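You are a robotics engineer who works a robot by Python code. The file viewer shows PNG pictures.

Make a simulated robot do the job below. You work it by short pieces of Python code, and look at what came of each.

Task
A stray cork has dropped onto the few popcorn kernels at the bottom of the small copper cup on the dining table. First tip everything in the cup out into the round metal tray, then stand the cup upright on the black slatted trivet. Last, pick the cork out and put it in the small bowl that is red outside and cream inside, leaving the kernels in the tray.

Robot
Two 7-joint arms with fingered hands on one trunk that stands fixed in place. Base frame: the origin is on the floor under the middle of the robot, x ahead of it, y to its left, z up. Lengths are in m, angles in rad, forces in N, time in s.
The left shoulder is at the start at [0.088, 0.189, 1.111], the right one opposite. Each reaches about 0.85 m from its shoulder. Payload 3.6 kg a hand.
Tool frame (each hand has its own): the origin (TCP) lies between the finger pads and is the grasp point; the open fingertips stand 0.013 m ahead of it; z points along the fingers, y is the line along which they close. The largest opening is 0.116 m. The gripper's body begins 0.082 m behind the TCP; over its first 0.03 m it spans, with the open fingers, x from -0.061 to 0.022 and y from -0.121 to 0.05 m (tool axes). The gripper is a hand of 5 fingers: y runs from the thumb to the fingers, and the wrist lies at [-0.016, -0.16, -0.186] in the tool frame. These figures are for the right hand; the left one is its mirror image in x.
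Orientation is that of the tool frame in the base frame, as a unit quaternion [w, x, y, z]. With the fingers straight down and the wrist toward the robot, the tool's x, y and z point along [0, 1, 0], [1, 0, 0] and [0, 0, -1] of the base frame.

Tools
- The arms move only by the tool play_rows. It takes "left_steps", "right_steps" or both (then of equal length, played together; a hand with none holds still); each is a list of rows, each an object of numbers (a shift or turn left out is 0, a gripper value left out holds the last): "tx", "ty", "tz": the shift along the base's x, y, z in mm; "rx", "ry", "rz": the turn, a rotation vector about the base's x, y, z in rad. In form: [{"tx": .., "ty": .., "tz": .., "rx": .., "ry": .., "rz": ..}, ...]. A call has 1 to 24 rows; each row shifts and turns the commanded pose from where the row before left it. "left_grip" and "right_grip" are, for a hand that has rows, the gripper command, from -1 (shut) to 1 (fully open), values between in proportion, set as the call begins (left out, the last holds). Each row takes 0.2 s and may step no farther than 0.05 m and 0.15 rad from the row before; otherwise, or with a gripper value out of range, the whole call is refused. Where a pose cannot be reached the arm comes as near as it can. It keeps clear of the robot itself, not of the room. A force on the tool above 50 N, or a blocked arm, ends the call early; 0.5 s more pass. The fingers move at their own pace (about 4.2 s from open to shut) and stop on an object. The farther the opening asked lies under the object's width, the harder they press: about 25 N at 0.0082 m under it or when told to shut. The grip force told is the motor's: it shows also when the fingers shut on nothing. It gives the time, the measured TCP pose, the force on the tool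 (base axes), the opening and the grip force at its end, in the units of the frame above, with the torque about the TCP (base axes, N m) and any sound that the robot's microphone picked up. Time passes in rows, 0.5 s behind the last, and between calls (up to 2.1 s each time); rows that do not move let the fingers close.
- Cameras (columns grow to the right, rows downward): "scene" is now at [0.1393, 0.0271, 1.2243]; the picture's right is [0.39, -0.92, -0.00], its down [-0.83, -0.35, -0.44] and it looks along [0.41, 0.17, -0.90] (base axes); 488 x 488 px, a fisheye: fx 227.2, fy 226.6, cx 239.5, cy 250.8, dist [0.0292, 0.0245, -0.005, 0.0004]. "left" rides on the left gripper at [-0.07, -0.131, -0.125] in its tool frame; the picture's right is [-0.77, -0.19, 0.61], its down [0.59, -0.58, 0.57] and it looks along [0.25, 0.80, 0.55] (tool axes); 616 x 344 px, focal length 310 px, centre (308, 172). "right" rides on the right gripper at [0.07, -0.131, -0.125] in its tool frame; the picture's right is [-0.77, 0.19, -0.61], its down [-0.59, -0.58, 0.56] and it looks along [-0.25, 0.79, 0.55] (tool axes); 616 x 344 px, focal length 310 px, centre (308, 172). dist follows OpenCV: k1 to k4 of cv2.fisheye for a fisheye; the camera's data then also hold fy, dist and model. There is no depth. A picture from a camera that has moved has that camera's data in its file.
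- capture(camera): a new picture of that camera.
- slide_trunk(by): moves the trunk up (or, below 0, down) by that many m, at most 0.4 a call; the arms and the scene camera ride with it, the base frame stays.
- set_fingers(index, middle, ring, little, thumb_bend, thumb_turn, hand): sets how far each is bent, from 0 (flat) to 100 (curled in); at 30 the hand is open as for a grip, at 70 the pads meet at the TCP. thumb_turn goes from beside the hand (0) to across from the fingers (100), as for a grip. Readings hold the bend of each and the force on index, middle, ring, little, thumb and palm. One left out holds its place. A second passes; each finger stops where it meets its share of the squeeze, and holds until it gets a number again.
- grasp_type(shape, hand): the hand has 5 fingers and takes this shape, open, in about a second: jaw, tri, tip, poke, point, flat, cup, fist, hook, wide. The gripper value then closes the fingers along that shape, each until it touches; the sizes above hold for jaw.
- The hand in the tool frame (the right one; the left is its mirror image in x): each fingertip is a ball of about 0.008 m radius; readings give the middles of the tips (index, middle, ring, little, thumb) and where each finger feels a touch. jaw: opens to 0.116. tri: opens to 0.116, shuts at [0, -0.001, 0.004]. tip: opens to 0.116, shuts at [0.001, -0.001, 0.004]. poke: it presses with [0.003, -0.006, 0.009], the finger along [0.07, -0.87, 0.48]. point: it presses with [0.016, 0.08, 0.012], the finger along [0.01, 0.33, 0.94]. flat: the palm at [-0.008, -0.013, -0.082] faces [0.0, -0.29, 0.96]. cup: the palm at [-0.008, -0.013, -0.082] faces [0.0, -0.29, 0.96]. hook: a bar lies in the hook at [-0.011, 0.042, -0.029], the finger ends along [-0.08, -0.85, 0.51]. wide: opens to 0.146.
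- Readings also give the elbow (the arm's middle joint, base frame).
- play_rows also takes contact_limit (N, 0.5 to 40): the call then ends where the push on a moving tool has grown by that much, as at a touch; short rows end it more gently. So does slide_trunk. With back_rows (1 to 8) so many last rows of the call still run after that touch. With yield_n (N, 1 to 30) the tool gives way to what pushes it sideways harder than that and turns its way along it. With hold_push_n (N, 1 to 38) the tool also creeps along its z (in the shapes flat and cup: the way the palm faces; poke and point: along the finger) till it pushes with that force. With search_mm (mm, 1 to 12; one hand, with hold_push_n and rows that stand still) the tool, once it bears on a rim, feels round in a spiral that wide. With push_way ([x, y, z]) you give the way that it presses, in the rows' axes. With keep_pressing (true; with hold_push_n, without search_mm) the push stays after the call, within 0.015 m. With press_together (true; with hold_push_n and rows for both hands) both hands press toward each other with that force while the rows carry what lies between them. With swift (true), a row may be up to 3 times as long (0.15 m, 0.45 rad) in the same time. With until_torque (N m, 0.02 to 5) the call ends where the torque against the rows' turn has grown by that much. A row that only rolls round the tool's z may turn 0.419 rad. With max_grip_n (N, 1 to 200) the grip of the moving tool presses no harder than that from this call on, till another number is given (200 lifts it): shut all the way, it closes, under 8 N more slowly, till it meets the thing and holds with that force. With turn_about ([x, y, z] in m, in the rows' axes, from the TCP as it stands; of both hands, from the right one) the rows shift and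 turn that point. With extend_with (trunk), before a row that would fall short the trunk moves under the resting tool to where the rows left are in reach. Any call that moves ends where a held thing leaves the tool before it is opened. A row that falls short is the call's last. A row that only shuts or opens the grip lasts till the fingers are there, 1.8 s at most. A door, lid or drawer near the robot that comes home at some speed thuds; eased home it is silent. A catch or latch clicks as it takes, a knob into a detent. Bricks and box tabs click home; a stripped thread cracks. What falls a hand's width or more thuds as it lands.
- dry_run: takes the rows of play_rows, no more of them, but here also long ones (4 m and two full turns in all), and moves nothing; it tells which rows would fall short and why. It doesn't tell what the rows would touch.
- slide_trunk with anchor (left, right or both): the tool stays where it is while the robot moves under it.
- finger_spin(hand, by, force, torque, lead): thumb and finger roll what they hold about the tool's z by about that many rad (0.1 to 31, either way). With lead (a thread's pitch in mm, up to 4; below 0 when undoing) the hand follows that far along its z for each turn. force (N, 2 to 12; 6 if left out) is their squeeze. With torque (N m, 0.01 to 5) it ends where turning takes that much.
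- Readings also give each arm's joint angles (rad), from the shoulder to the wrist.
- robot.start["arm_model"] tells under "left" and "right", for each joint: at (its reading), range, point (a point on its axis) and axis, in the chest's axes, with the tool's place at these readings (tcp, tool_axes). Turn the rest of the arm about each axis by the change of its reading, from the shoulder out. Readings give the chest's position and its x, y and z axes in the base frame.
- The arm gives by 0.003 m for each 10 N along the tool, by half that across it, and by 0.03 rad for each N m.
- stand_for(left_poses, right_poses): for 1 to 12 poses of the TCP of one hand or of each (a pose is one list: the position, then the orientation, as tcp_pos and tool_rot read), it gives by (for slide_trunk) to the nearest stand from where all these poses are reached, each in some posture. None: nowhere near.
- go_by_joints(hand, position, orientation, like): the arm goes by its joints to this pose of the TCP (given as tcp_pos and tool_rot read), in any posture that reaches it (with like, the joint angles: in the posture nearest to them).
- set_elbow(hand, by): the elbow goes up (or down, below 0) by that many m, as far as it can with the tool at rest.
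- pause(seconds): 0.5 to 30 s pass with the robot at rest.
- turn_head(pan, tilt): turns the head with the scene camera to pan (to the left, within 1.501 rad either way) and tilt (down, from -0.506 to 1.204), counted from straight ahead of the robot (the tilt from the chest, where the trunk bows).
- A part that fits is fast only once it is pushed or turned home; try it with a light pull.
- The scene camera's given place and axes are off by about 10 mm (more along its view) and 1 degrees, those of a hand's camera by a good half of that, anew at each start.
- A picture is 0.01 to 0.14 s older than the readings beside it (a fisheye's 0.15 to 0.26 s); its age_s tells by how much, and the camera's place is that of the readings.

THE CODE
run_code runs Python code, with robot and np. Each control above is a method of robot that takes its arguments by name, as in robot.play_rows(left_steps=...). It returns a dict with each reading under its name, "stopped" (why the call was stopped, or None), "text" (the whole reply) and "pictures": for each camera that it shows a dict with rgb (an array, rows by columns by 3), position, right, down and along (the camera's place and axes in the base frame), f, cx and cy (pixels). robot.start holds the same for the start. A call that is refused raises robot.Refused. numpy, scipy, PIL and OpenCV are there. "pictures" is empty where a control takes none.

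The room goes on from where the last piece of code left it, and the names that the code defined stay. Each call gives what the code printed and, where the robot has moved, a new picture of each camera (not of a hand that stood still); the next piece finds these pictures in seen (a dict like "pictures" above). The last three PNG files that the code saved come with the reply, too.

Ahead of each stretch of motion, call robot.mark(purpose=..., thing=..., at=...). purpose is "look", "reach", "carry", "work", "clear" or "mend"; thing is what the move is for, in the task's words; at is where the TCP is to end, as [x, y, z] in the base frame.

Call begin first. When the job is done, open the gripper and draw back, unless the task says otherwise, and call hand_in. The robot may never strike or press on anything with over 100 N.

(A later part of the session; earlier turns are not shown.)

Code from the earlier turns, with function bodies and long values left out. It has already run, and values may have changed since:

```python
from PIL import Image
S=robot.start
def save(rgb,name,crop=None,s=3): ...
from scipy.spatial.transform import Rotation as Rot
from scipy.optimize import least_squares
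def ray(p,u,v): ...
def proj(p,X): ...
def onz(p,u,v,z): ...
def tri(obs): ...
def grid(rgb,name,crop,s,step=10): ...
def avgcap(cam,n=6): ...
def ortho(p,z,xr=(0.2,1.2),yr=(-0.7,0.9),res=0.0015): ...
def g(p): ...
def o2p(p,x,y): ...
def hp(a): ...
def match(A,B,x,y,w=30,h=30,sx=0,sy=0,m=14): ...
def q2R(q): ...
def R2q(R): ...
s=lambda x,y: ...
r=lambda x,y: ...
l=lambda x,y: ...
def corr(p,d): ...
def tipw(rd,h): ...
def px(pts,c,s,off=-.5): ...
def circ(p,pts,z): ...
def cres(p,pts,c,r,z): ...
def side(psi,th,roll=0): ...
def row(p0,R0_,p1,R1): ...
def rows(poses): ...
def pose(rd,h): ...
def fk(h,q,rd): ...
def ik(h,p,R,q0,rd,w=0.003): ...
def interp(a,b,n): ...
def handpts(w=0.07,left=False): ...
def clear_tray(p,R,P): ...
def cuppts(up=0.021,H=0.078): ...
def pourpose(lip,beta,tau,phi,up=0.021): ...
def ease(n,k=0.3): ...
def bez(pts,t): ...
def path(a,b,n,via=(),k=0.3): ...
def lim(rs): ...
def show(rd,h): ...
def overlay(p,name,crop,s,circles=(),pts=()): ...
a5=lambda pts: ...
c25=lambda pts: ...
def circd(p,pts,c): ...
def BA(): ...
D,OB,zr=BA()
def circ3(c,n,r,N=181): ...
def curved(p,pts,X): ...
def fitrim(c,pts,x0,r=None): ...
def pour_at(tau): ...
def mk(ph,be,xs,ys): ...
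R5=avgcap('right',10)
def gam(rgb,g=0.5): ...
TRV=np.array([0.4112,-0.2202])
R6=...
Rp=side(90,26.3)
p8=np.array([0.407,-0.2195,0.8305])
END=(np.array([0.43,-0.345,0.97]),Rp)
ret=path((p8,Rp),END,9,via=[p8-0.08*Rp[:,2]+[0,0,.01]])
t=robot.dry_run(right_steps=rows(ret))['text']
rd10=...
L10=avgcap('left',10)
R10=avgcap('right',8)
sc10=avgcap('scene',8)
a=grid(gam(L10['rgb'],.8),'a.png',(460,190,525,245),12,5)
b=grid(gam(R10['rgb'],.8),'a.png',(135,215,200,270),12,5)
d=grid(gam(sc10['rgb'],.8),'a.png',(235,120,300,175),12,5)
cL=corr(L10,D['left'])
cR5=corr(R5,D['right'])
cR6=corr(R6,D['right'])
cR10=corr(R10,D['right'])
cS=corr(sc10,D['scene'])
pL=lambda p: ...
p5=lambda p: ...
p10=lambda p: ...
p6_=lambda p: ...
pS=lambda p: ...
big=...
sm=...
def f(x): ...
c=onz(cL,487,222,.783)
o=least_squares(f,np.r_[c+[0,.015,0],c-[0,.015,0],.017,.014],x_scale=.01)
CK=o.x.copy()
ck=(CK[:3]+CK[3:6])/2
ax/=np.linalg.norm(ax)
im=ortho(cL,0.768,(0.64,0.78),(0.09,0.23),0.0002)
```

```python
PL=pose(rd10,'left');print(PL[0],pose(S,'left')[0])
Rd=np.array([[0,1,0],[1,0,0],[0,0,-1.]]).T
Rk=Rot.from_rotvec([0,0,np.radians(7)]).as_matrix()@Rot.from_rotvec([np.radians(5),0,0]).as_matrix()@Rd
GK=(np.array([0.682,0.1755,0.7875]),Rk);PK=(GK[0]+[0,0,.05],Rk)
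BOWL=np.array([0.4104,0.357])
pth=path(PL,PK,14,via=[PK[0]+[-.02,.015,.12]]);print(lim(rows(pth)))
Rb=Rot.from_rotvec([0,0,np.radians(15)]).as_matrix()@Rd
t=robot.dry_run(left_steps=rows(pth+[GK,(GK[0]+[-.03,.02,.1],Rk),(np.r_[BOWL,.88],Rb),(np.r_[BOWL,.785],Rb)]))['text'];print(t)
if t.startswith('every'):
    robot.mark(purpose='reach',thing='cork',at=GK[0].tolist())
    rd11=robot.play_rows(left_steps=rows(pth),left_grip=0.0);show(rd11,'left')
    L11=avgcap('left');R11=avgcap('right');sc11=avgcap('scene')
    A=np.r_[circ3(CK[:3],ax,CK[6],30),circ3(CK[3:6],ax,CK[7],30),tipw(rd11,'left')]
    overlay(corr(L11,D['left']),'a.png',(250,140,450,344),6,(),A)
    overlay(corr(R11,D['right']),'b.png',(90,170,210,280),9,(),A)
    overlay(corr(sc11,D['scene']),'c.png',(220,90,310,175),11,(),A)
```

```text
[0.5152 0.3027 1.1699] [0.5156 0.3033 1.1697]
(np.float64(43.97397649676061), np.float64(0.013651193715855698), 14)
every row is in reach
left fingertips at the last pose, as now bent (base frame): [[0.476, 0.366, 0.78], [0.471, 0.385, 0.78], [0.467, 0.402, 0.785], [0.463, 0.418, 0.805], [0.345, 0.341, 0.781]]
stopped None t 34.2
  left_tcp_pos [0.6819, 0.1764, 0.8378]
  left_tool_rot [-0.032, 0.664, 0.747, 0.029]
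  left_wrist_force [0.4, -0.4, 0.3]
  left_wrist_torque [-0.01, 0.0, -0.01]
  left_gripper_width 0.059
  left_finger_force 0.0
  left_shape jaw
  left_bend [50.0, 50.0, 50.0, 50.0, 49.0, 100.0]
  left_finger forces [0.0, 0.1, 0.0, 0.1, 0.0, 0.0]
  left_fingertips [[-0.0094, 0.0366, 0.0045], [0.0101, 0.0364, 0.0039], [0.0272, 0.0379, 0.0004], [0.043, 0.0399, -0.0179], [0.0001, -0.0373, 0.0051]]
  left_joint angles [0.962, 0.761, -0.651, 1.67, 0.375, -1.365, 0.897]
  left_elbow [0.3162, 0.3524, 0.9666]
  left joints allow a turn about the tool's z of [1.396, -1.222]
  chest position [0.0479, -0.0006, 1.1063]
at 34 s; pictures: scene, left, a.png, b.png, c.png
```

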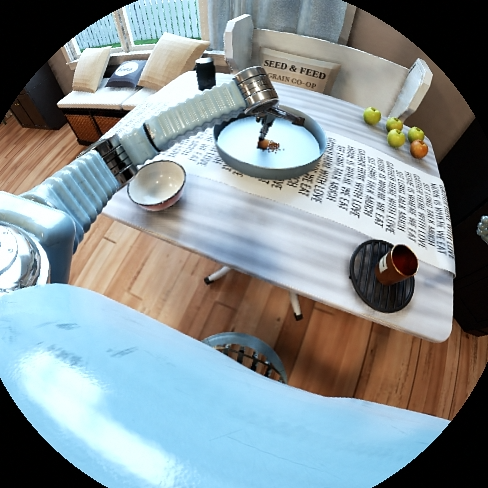

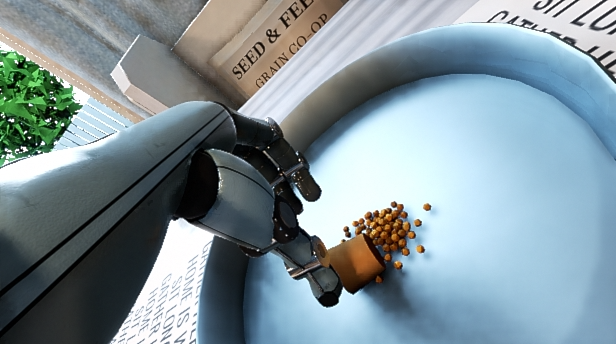

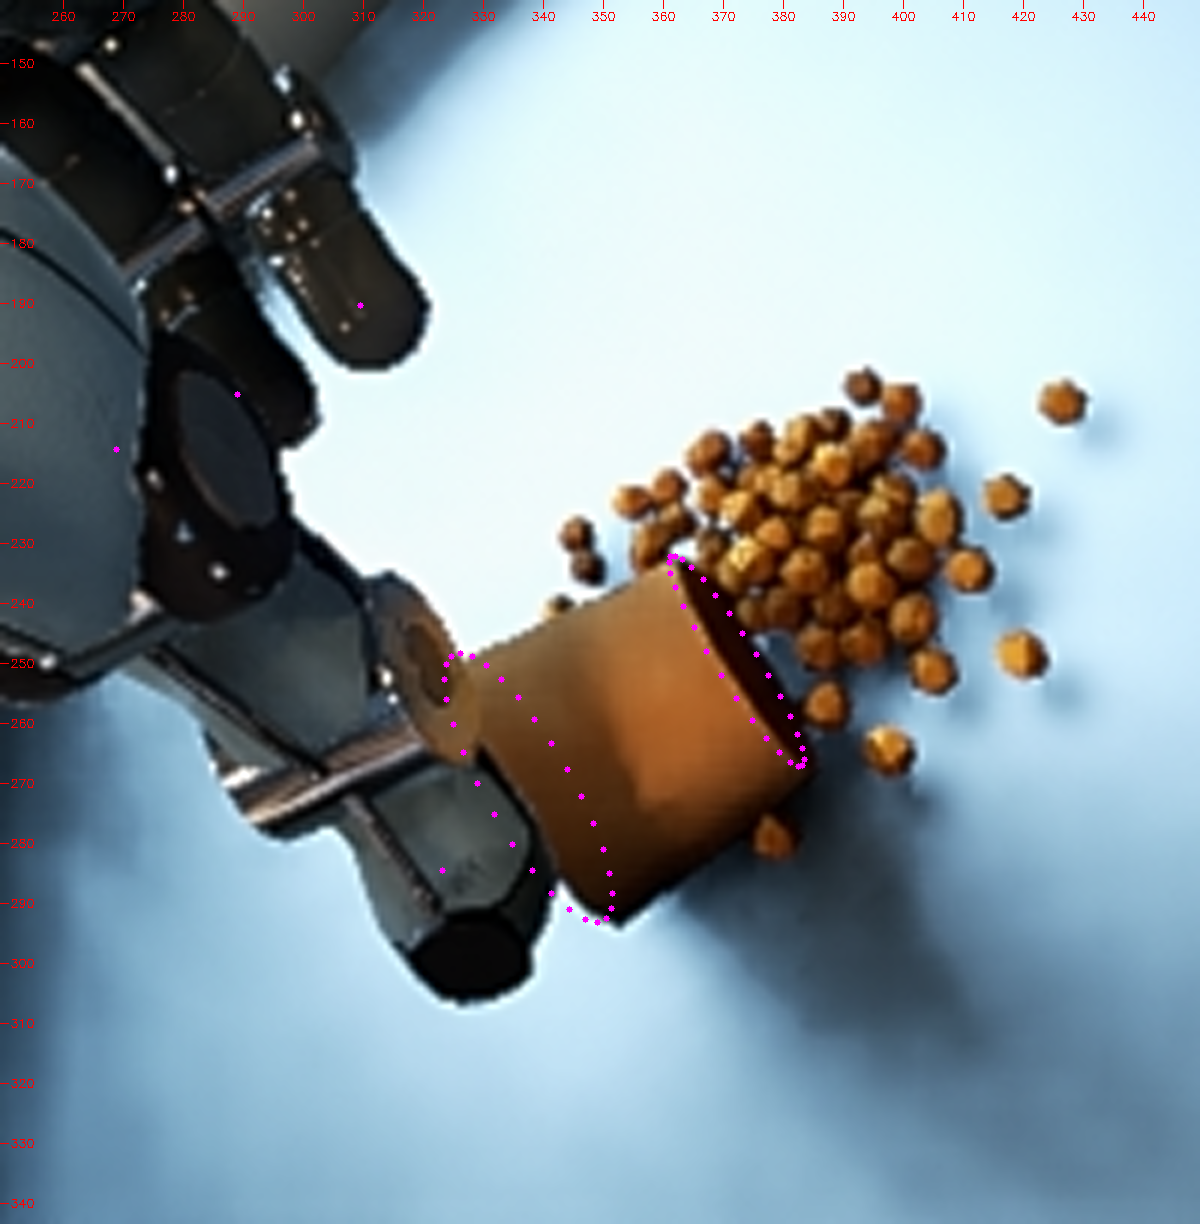

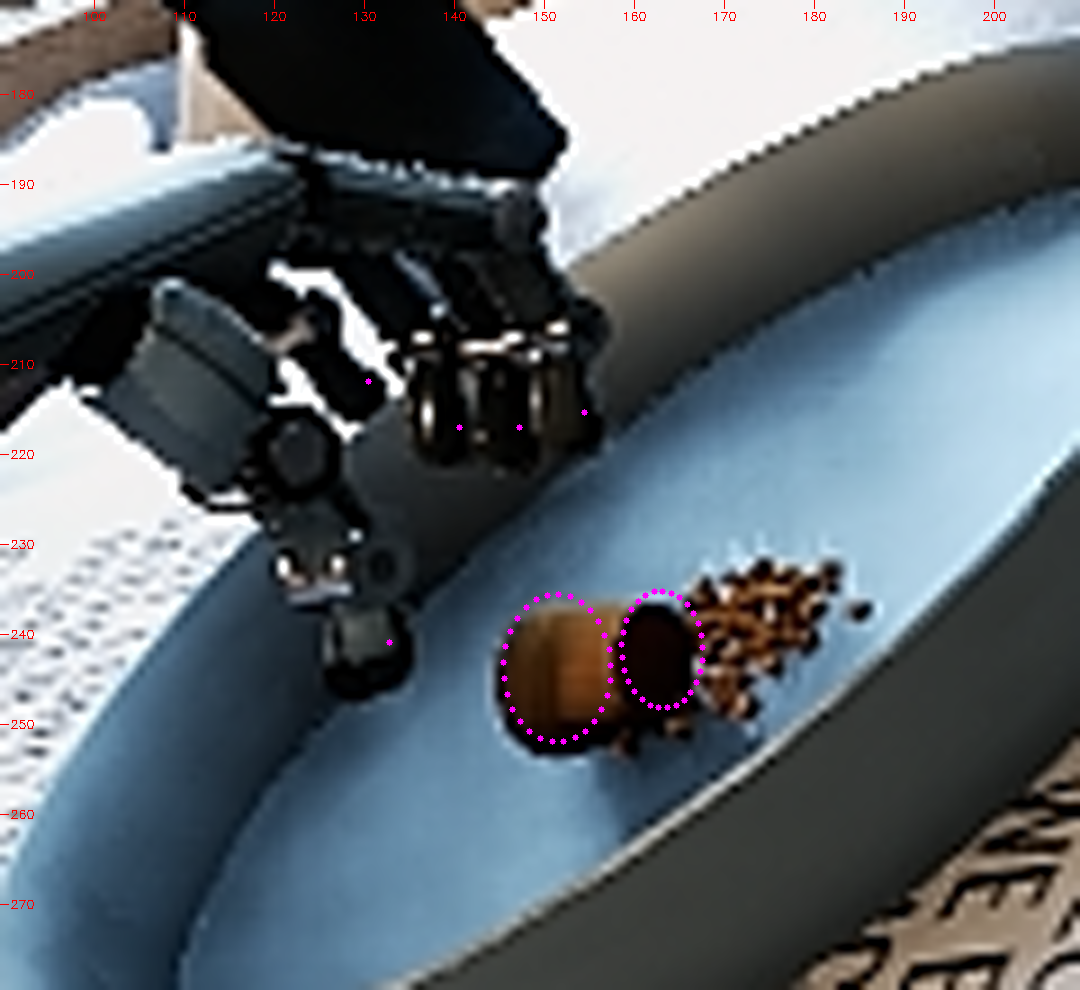

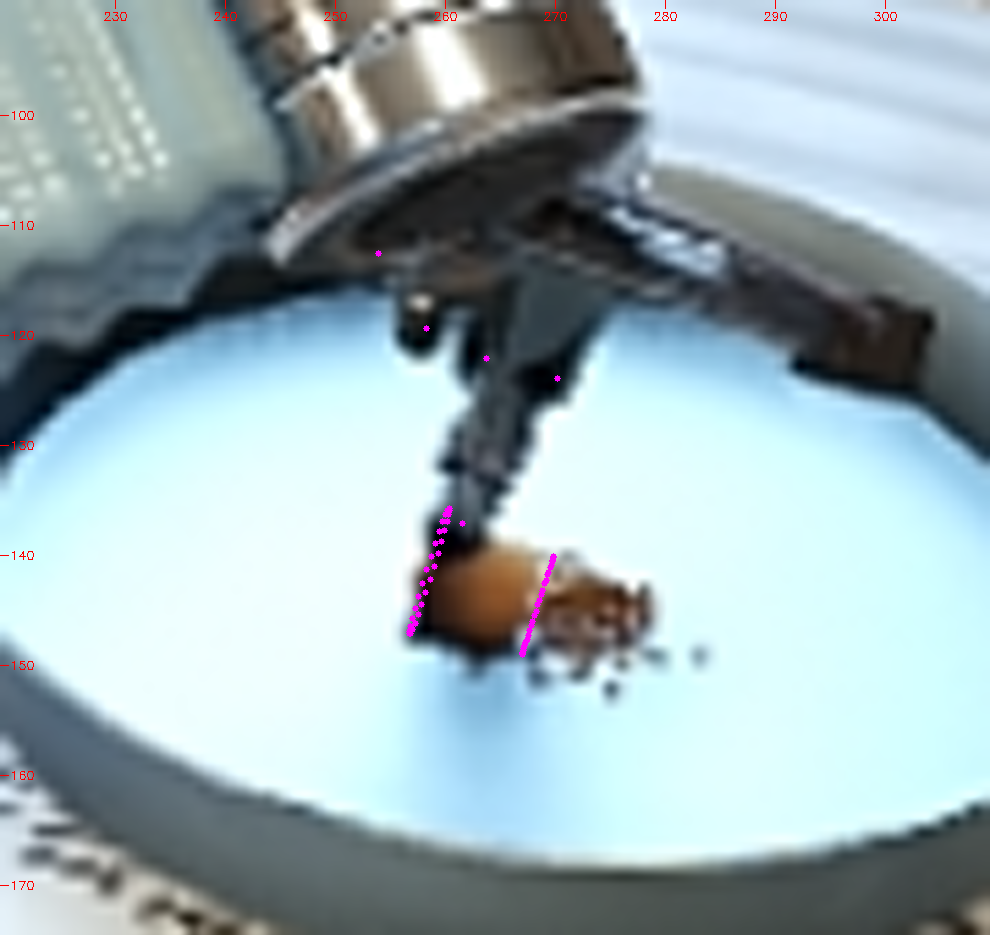

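```python
GK=(np.array([0.6815,0.1742,0.7878]),Rk)
robot.mark(purpose='reach',thing='cork',at=GK[0].tolist())
rd12=robot.play_rows(left_steps=rows(path(PK,GK,6)));show(rd12,'left')
if rd12['stopped'] is None and np.linalg.norm(rd12['left_wrist_force'])<3 and max(rd12['left_finger forces'])<0.6:
    rd13=robot.play_rows(left_steps=[{}]*6,left_grip=-1,max_grip_n=8);show(rd13,'left')
    L13=avgcap('left');R13=avgcap('right')
    A=np.r_[circ3(CK[:3],ax,CK[6],30),circ3(CK[3:6],ax,CK[7],30),tipw(rd13,'left')]
    overlay(corr(dict(L13,rgb=gam(L13['rgb'],.7)),D['left']),'a.png',(230,140,410,300),7,(),A)
    overlay(corr(dict(R13,rgb=gam(R13['rgb'],.7)),D['right']),'b.png',(100,190,210,280),9,(),A)
```

```text
stopped None t 35.7
  left_tcp_pos [0.6827, 0.1754, 0.7874]
  left_tool_rot [-0.033, 0.664, 0.747, 0.028]
  left_wrist_force [0.4, 0.3, -0.5]
  left_wrist_torque [-0.01, -0.01, -0.04]
  left_gripper_width 0.059
  left_finger_force 0.1
  left_shape jaw
  left_bend [50.0, 50.0, 50.0, 50.0, 49.0, 100.0]
  left_finger forces [0.0, 0.0, 0.0, 0.1, 0.1, 0.0]
  left_fingertips [[-0.0094, 0.0366, 0.0045], [0.0101, 0.0364, 0.0039], [0.0272, 0.0379, 0.0004], [0.043, 0.0399, -0.0179], [0.0001, -0.0373, 0.0051]]
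  left_joint angles [0.906, 0.728, -0.703, 1.606, 0.302, -1.264, 0.941]
  left_elbow [0.308, 0.3476, 0.9476]
  left joints allow a turn about the tool's z of [1.396, -1.222]
  chest position [0.0477, -0.0006, 1.1069]
stopped None t 38.3
  left_tcp_pos [0.682, 0.1762, 0.7888]
  left_tool_rot [-0.032, 0.664, 0.747, 0.029]
  left_wrist_force [-0.2, 0.6, 0.5]
  left_mean force [0.12, 0.05, 0.03]
  left_wrist_torque [0.01, -0.01, 0.0]
  left_gripper_width 0.0289
  left_finger_force 8.4
  left_shape jaw
  left_bend [60.0, 59.0, 65.0, 65.0, 59.0, 100.0]
  left_finger forces [4.3, 4.2, 0.0, 0.0, 8.0, 0.1]
  left_fingertips [[-0.0093, 0.0206, 0.0049], [0.0106, 0.023, 0.0043], [0.0268, 0.0161, -0.0006], [0.0424, 0.0179, -0.0169], [-0.0001, -0.0234, 0.004]]
  left_touch [[-0.0082, 0.0158, 0.005], [0.0103, 0.0171, 0.005], None, None, [0.0011, -0.0165, 0.0029]]
  left_joint angles [0.906, 0.728, -0.703, 1.607, 0.302, -1.264, 0.941]
  left_elbow [0.308, 0.3476, 0.9476]
  left joints allow a turn about the tool's z of [1.396, -1.222]
  chest position [0.0477, -0.0006, 1.1069]
at 39 s; pictures: scene, left, a.png, b.png
```

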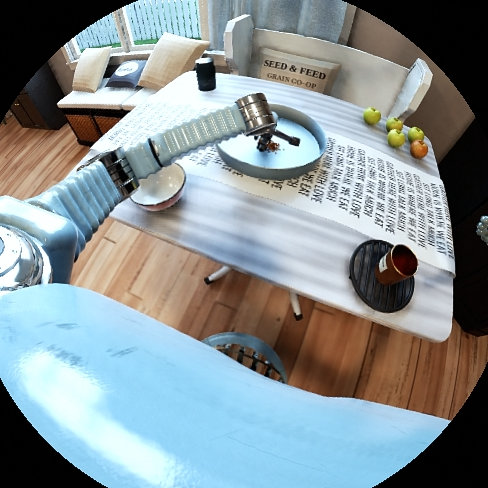

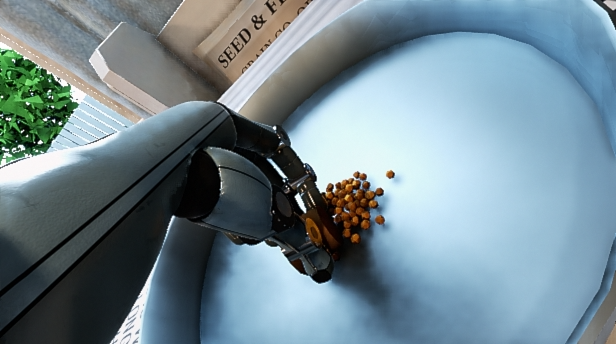

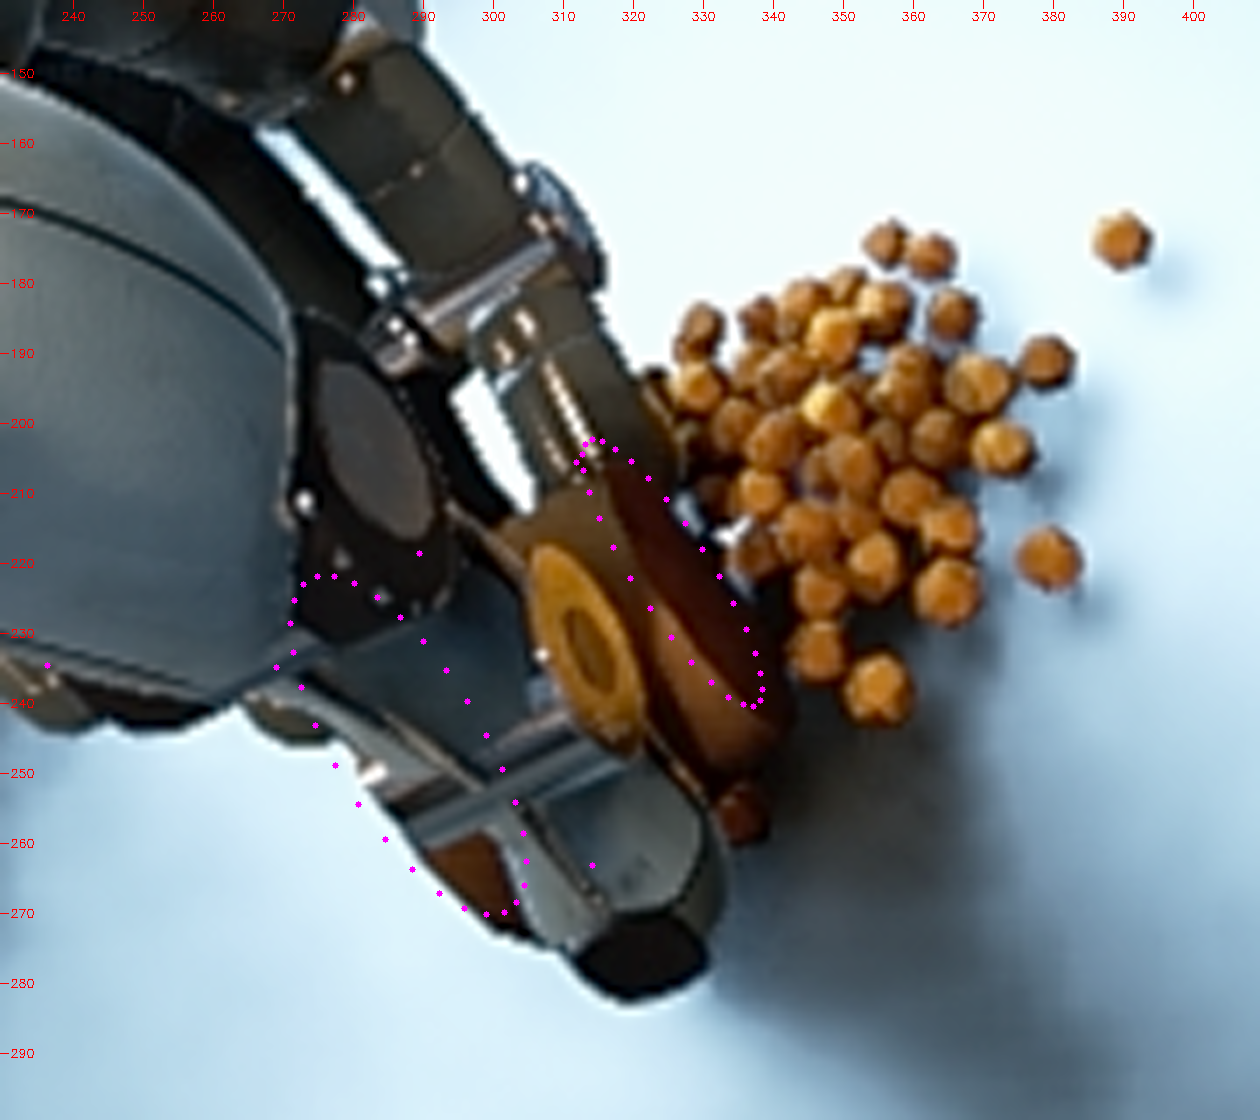

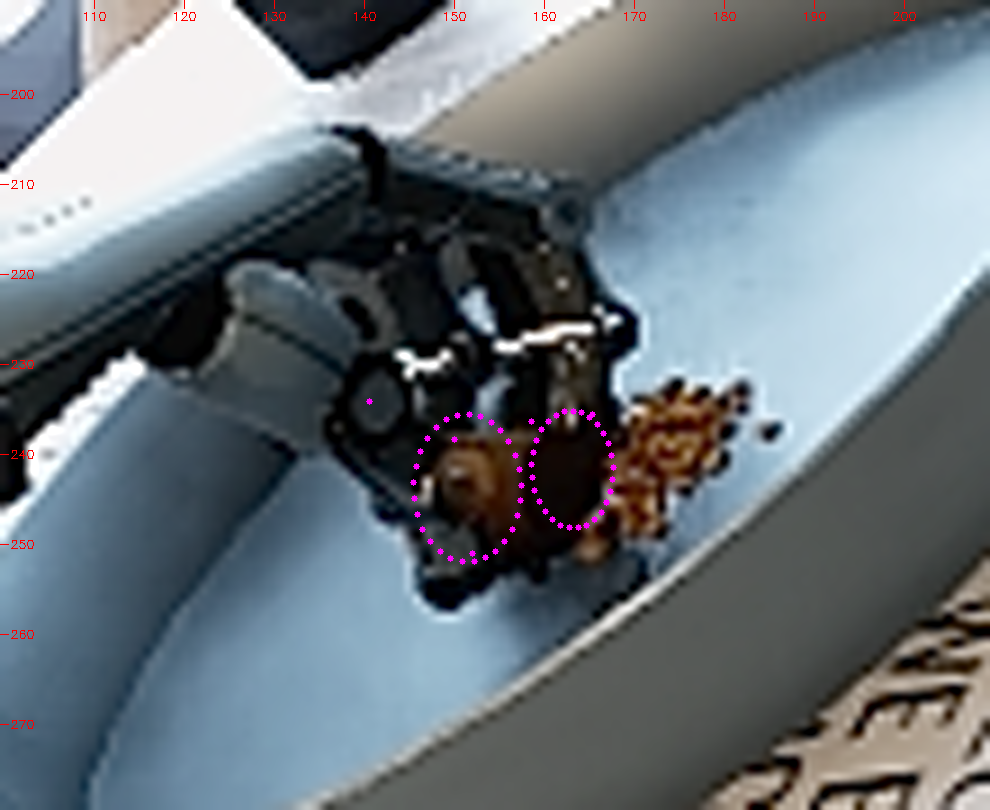

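```python
Rb=Rot.from_rotvec([0,0,np.radians(3)]).as_matrix()@Rk
BP=np.array([0.406,0.349])
OBW=(np.r_[BP,0.855],Rb)
pth=path(GK,OBW,17,via=[GK[0]+[0,0,.12],GK[0]+[-.05,.035,.13],np.r_[BP,.93]]);print(lim(rows(pth)))
HL=np.r_[handpts(.03,True),[[0,0,.004,.024]]];print(np.round([clear_tray(*b,HL)[0] for b in pth],3))
t=robot.dry_run(left_steps=rows(pth+[(np.r_[BP,.78],Rb),(np.r_[BP,.88],Rb),(np.r_[BP+[.03,.03],.97],Rb)]))['text'];print(t)
if t.startswith('every'):
    robot.mark(purpose='carry',thing='cork to the small red and cream bowl',at=[*BP,0.79])
    rd14=robot.play_rows(left_steps=rows(pth));show(rd14,'left')
    L14=avgcap('left');R14=avgcap('right');sc14=avgcap('scene')
    cs=[(BOWL,.0728,.8212)]
    overlay(corr(dict(L14,rgb=gam(L14['rgb'],.7)),D['left']),'a.png',(180,120,500,344),4,cs,tipw(rd14,'left'))
    overlay(corr(sc14,D['scene']),'b.png',(90,100,330,230),6,cs,tipw(rd14,'left'))
    overlay(corr(dict(R14,rgb=gam(R14['rgb'],.7)),D['right']),'c.png',(0,170,250,344),6,cs,tipw(rd14,'left'))
```

```text
(np.float64(39.68028308646954), np.float64(0.003931364902373051), 17)
[0.045 0.046 0.052 0.062 0.075 0.079 0.076 0.069 0.065 0.069 0.082 0.102 0.124 0.145 0.153 0.154 0.151 0.15 ]
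every row is in reach
left fingertips at the last pose, as now bent (base frame): [[0.458, 0.375, 0.964], [0.457, 0.394, 0.966], [0.447, 0.409, 0.972], [0.447, 0.424, 0.991], [0.413, 0.376, 0.966]]
stopped None t 45.1
  left_tcp_pos [0.4054, 0.349, 0.8548]
  left_tool_rot [-0.035, 0.642, 0.765, 0.026]
  left_wrist_force [-0.1, 0.5, 0.8]
  left_wrist_torque [0.0, 0.0, 0.02]
  left_gripper_width 0.0267
  left_finger_force 7.8
  left_shape jaw
  left_bend [60.0, 59.0, 65.0, 65.0, 59.0, 100.0]
  left_finger forces [4.5, 4.2, 0.0, 0.1, 8.4, 0.0]
  left_fingertips [[-0.0088, 0.0216, 0.0053], [0.0106, 0.023, 0.0043], [0.0268, 0.0161, -0.0006], [0.0424, 0.0179, -0.0169], [-0.0001, -0.0234, 0.004]]
  left_touch [[-0.0071, 0.016, 0.0048], [0.0104, 0.0179, 0.0047], None, None, [0.0006, -0.0178, 0.0031]]
  left_joint angles [-0.873, 1.733, 0.578, 2.505, 0.394, -0.953, 1.51]
  left_elbow [0.0598, 0.4986, 1.1741]
  left joints allow a turn about the tool's z of [0.349, 0.0]
  chest position [0.0487, 0.0001, 1.1079]
at 45 s; pictures: scene, left, a.png, b.png, c.png
```

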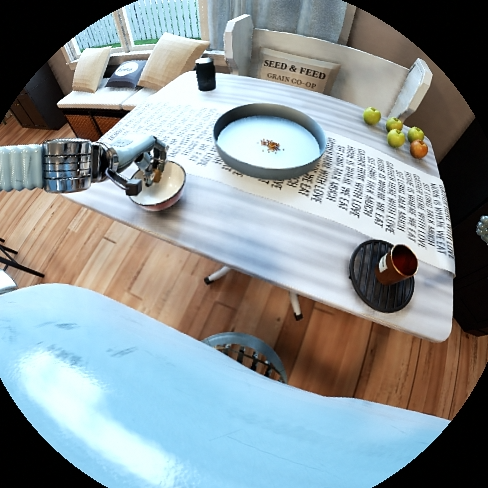

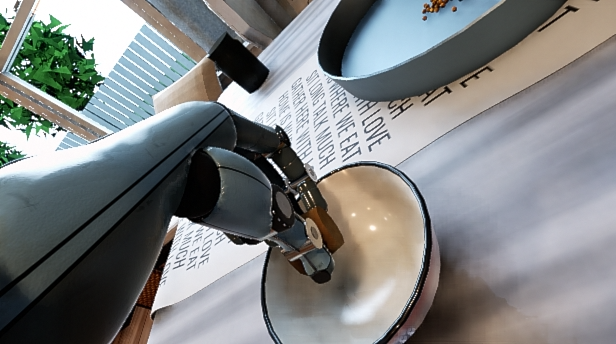

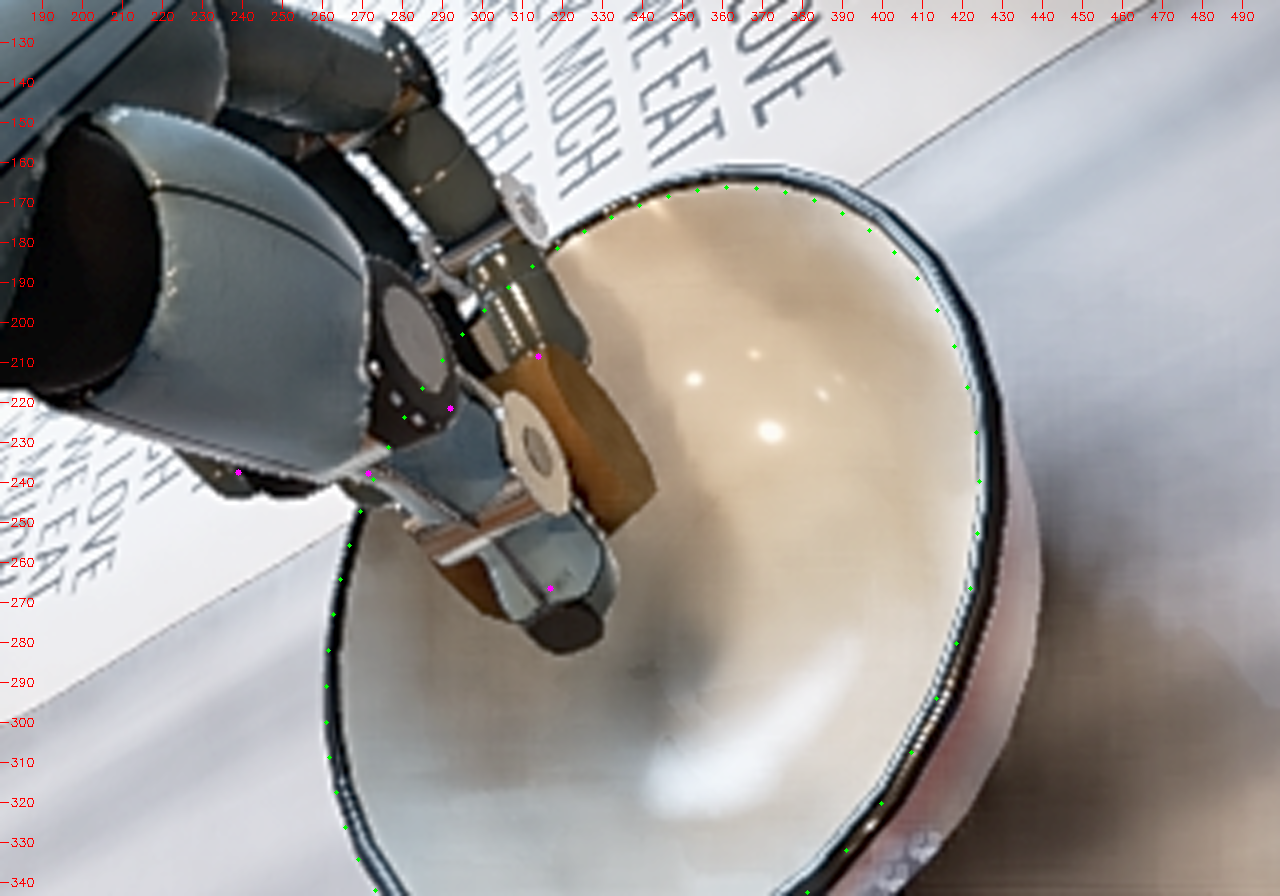

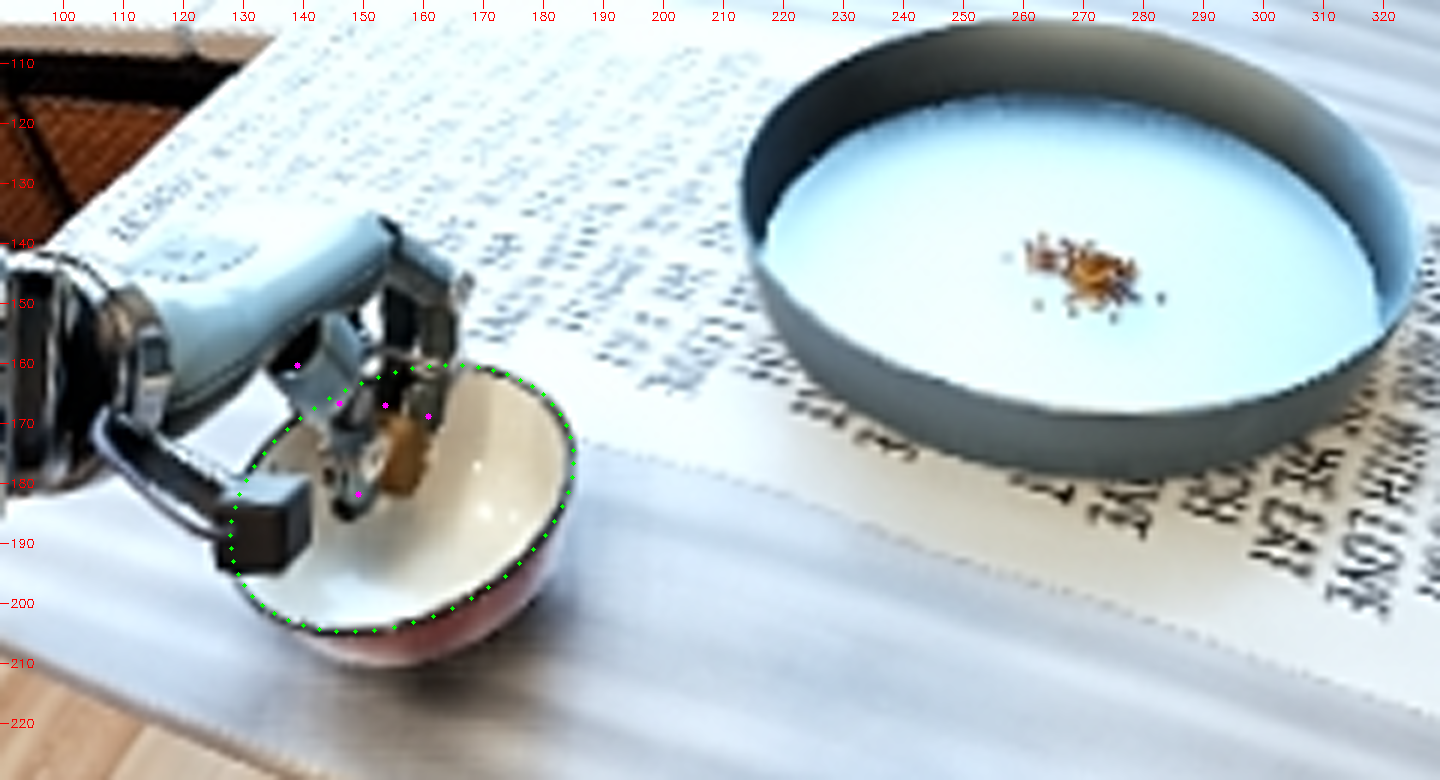

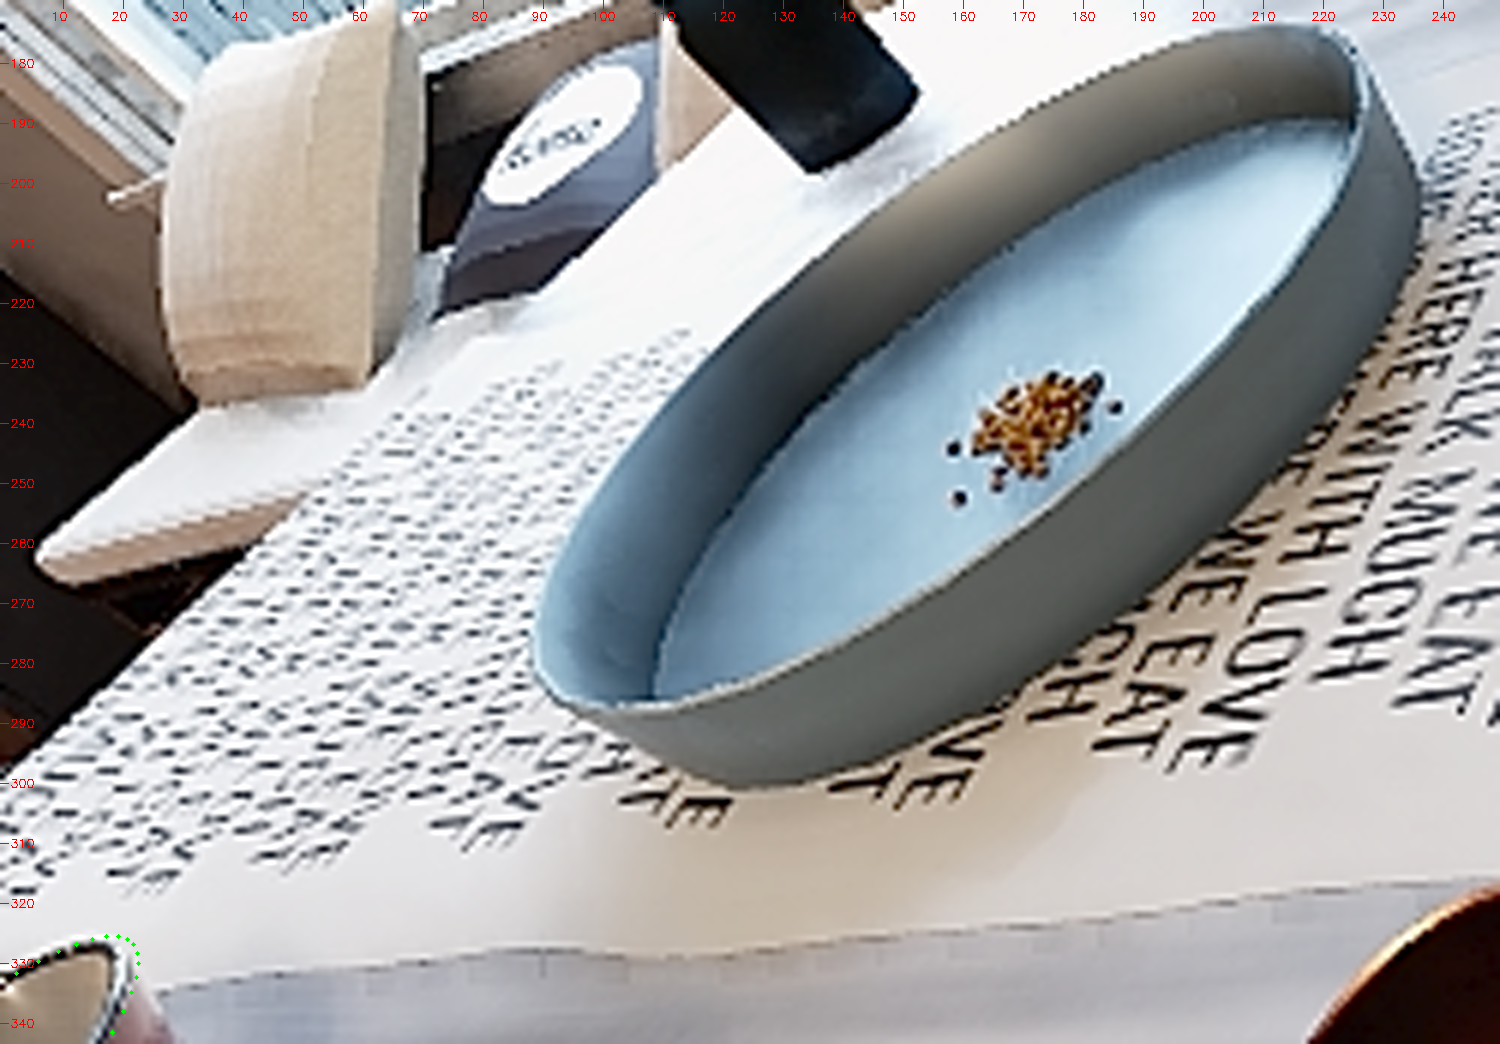

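```python
IN=(np.array([0.407,0.350,0.806]),Rb)
rs=rows(path(OBW,IN,5))
t=robot.dry_run(left_steps=rs+[{'tz':-25}])['text'];print(t.split('\n')[0])
if t.startswith('every'):
    robot.mark(purpose='carry',thing='cork to the small red and cream bowl',at=[0.407,0.350,0.79])
    rd15=robot.play_rows(left_steps=rs);show(rd15,'left')
    if rd15['stopped'] is None and np.linalg.norm(rd15['left_wrist_force'])<2.5:
        rd16=robot.play_rows(left_steps=[{'tz':-3}]*2+[{'tz':-2}]*9,contact_limit=2);show(rd16,'left')
```

```text
every row is in reach
stopped None t 46.4
  left_tcp_pos [0.4051, 0.3513, 0.8065]
  left_tool_rot [-0.035, 0.642, 0.765, 0.026]
  left_wrist_force [1.4, -0.2, 0.3]
  left_wrist_torque [-0.02, 0.02, 0.0]
  left_gripper_width 0.027
  left_finger_force 7.8
  left_shape jaw
  left_bend [60.0, 59.0, 65.0, 65.0, 59.0, 100.0]
  left_finger forces [4.3, 4.1, 0.0, 0.1, 8.1, 0.0]
  left_fingertips [[-0.0088, 0.0208, 0.0042], [0.0106, 0.023, 0.0043], [0.0268, 0.0161, -0.0006], [0.0424, 0.0179, -0.0169], [-0.0001, -0.0234, 0.004]]
  left_touch [[-0.0074, 0.0158, 0.0048], [0.0098, 0.0181, 0.0056], None, None, [0.002, -0.0172, 0.0033]]
  left_joint angles [-0.819, 2.026, 0.237, 2.438, 0.045, -0.916, 1.997]
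  left_elbow [0.1288, 0.4791, 1.209]
  left joints allow a turn about the tool's z of [0.0, -0.698]
  chest position [0.0491, -0.0002, 1.106]
stopped stopped in row 11 (left hand): the force on the tool changed by as much as was asked; the commanded pose now lies on the row's line, as far along as the tool got t 49.0
  left_tcp_pos [0.4082, 0.3518, 0.7871]
  left_tool_rot [-0.035, 0.642, 0.765, 0.027]
  left_wrist_force [0.0, -0.8, 1.1]
  left_wrist_torque [0.01, -0.02, -0.02]
  left_gripper_width 0.027
  left_finger_force 8.2
  left_shape jaw
  left_bend [60.0, 59.0, 65.0, 65.0, 59.0, 100.0]
  left_finger forces [4.4, 4.3, 0.0, 0.0, 8.2, 0.0]
  left_fingertips [[-0.0088, 0.0208, 0.0042], [0.0106, 0.023, 0.0043], [0.0268, 0.0161, -0.0006], [0.0424, 0.0179, -0.0169], [-0.0001, -0.0234, 0.004]]
  left_touch [[-0.0086, 0.0156, 0.0046], [0.0103, 0.0181, 0.0047], None, None, [0.0008, -0.0169, 0.003]]
  left_joint angles [-0.955, 2.183, 0.255, 2.393, -0.08, -0.942, 2.224]
  left_elbow [0.1711, 0.4633, 1.2172]
  left joints allow a turn about the tool's z of [0.524, -0.524]
  chest position [0.0486, -0.0006, 1.1034]
at 49 s; pictures: scene, left
```

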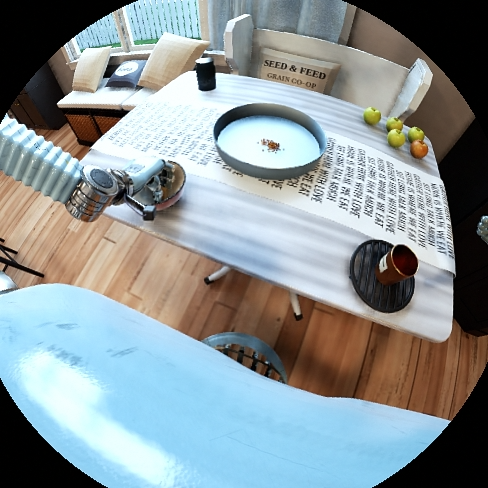

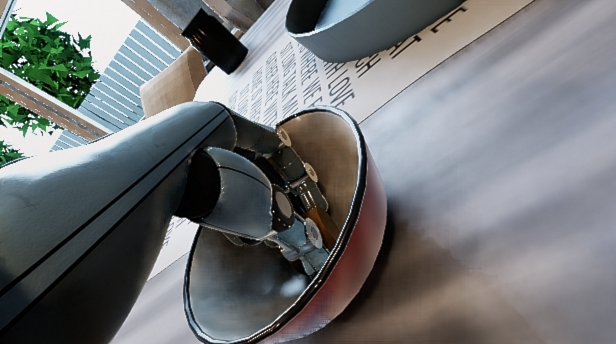

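```python
L16=avgcap('left');overlay(corr(dict(L16,rgb=gam(L16['rgb'],.6)),D['left']),'a.png',(175,95,400,344),5,[(BOWL,.0728,.8212)],tipw(rd16,'left'))
p16=np.array([0.4075,0.351,0.790]);ENDL=(np.array([0.47,0.42,0.95]),Rb)
retL=path((p16,Rb),ENDL,10,via=[p16+[0,0,.07],p16+[0.01,0.01,.11]]);print(lim(rows(retL)),np.array([b[0] for b in retL]))
print(robot.dry_run(left_steps=[{'tz':3}]+rows(retL))['text'])
```

```text
(np.float64(27.355766696669896), np.float64(0.0), 10) [[0.4075 0.351  0.79  ]
 [0.4075 0.351  0.7968]
 [0.408  0.3515 0.8145]
 [0.4098 0.3534 0.8368]
 [0.4134 0.3572 0.8579]
 [0.4191 0.3634 0.8775]
 [0.4273 0.3724 0.8962]
 [0.4385 0.3848 0.9144]
 [0.4525 0.4004 0.932 ]
 [0.465  0.4143 0.9451]
 [0.47   0.42   0.95  ]]
every row is in reach
left fingertips at the last pose, as now bent (base frame): [[0.492, 0.415, 0.944], [0.49, 0.434, 0.945], [0.481, 0.449, 0.952], [0.48, 0.464, 0.97], [0.447, 0.416, 0.946]]
at 49 s; pictures: scene, a.png
```

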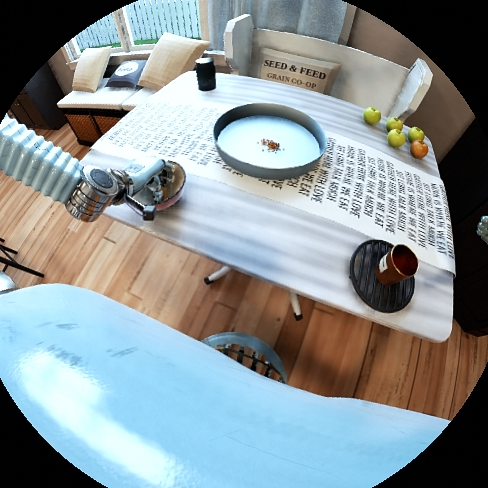

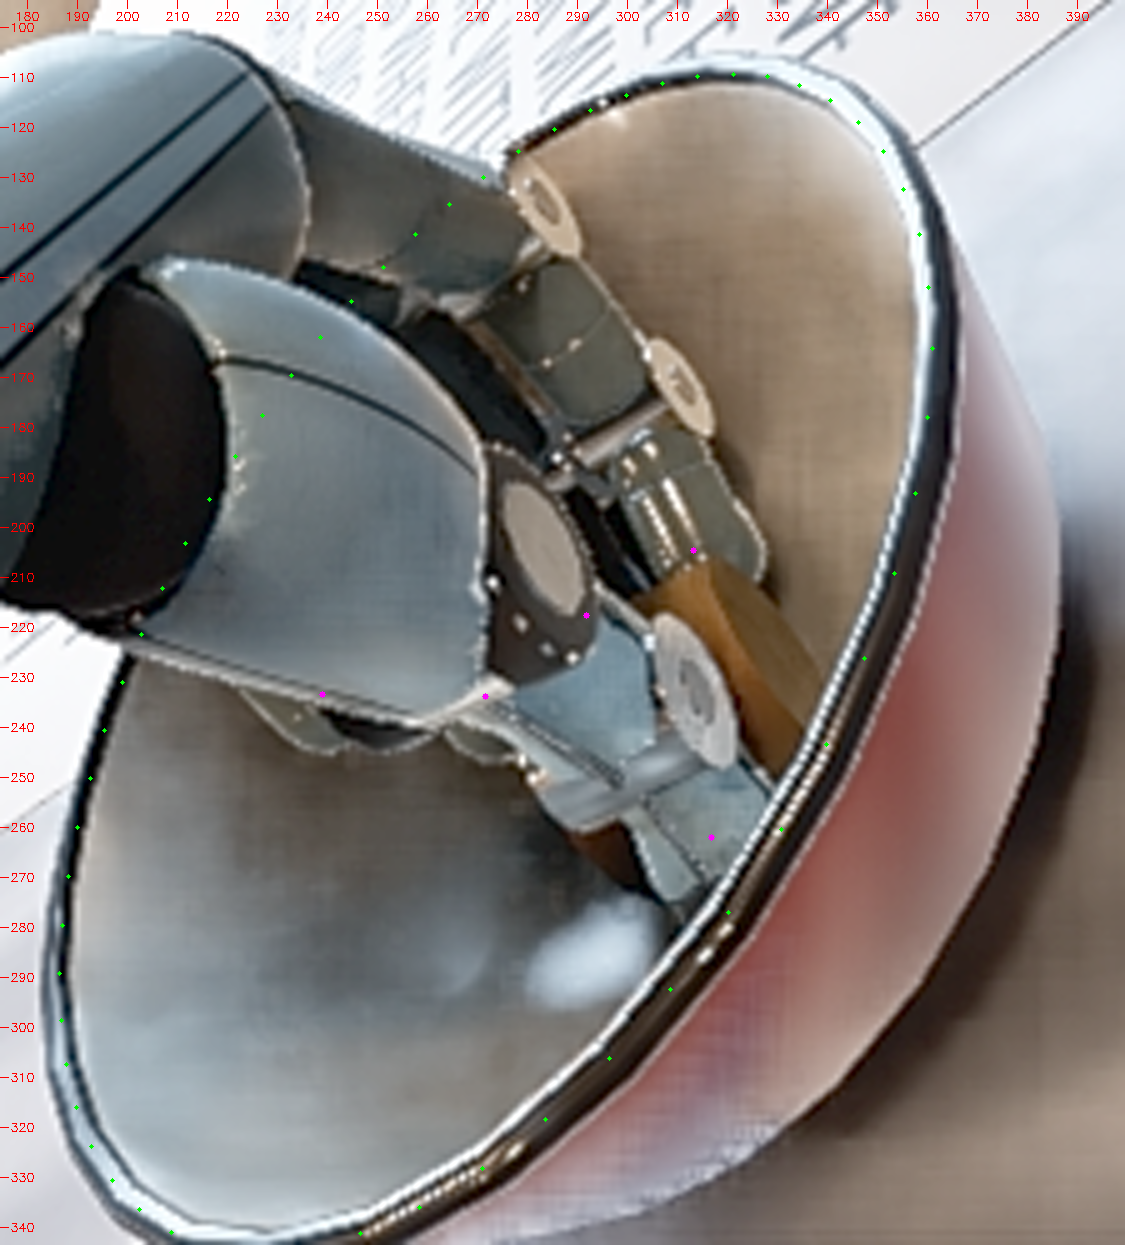

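```python
robot.mark(purpose='clear',thing='cork',at=ENDL[0].tolist())
rd17=robot.play_rows(left_steps=[{},{'tz':1},{'tz':2}],left_grip=-0.24);show(rd17,'left')
if rd17['stopped'] is None and rd17['left_gripper_width']>0.039 and max(rd17['left_finger forces'])<1:
    rd18=robot.play_rows(left_steps=rows(retL),left_grip=-0.15);show(rd18,'left')
    sc18=avgcap('scene',8);L18=avgcap('left')
    _=overlay(corr(sc18,D['scene']),'a.png',(118,150,198,220),12,[(BOWL,.0728,.8212)])
    save(sc18['rgb'],'b.png',(40,30,470,360),3.4)
    save(L18['rgb'],'c.png',None,2.5)
```

```text
stopped None t 50.5
  left_tcp_pos [0.4074, 0.3489, 0.7886]
  left_tool_rot [-0.035, 0.642, 0.765, 0.026]
  left_wrist_force [0.3, 0.0, 0.2]
  left_wrist_torque [0.0, 0.0, 0.01]
  left_gripper_width 0.0441
  left_finger_force 0.2
  left_shape jaw
  left_bend [55.0, 55.0, 55.0, 55.0, 55.0, 100.0]
  left_finger forces [0.1, 0.0, 0.0, 0.0, 0.0, 0.0]
  left_fingertips [[-0.0097, 0.0298, 0.0035], [0.0103, 0.0298, 0.0053], [0.0271, 0.0296, 0.0], [0.0425, 0.0333, -0.017], [0.0005, -0.0297, 0.0055]]
  left_joint angles [-0.935, 2.175, 0.248, 2.398, -0.07, -0.941, 2.21]
  left_elbow [0.1692, 0.4632, 1.2173]
  left joints allow a turn about the tool's z of [0.524, -0.524]
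  chest position [0.0485, -0.0004, 1.1035]
stopped None t 52.9
  left_tcp_pos [0.4694, 0.4202, 0.9496]
  left_tool_rot [-0.035, 0.642, 0.765, 0.026]
  left_wrist_force [0.0, -0.7, -0.6]
  left_wrist_torque [0.0, -0.02, -0.02]
  left_gripper_width 0.0483
  left_finger_force 0.0
  left_shape jaw
  left_bend [53.0, 53.0, 53.0, 53.0, 53.0, 100.0]
  left_finger forces [0.1, 0.1, 0.0, 0.0, 0.0, 0.1]
  left_fingertips [[-0.0085, 0.0317, 0.0043], [0.0101, 0.0326, 0.0043], [0.0271, 0.0331, -0.0002], [0.0423, 0.0362, -0.0167], [0.0, -0.0335, 0.0053]]
  left_joint angles [-0.778, 1.651, 0.911, 2.189, 1.03, -0.915, 0.883]
  left_elbow [0.0444, 0.5008, 1.1579]
  left joints allow a turn about the tool's z of [0.349, -1.745]
  chest position [0.0488, -0.0004, 1.103]
at 53 s; pictures: scene, left, a.png, b.png, c.png
```

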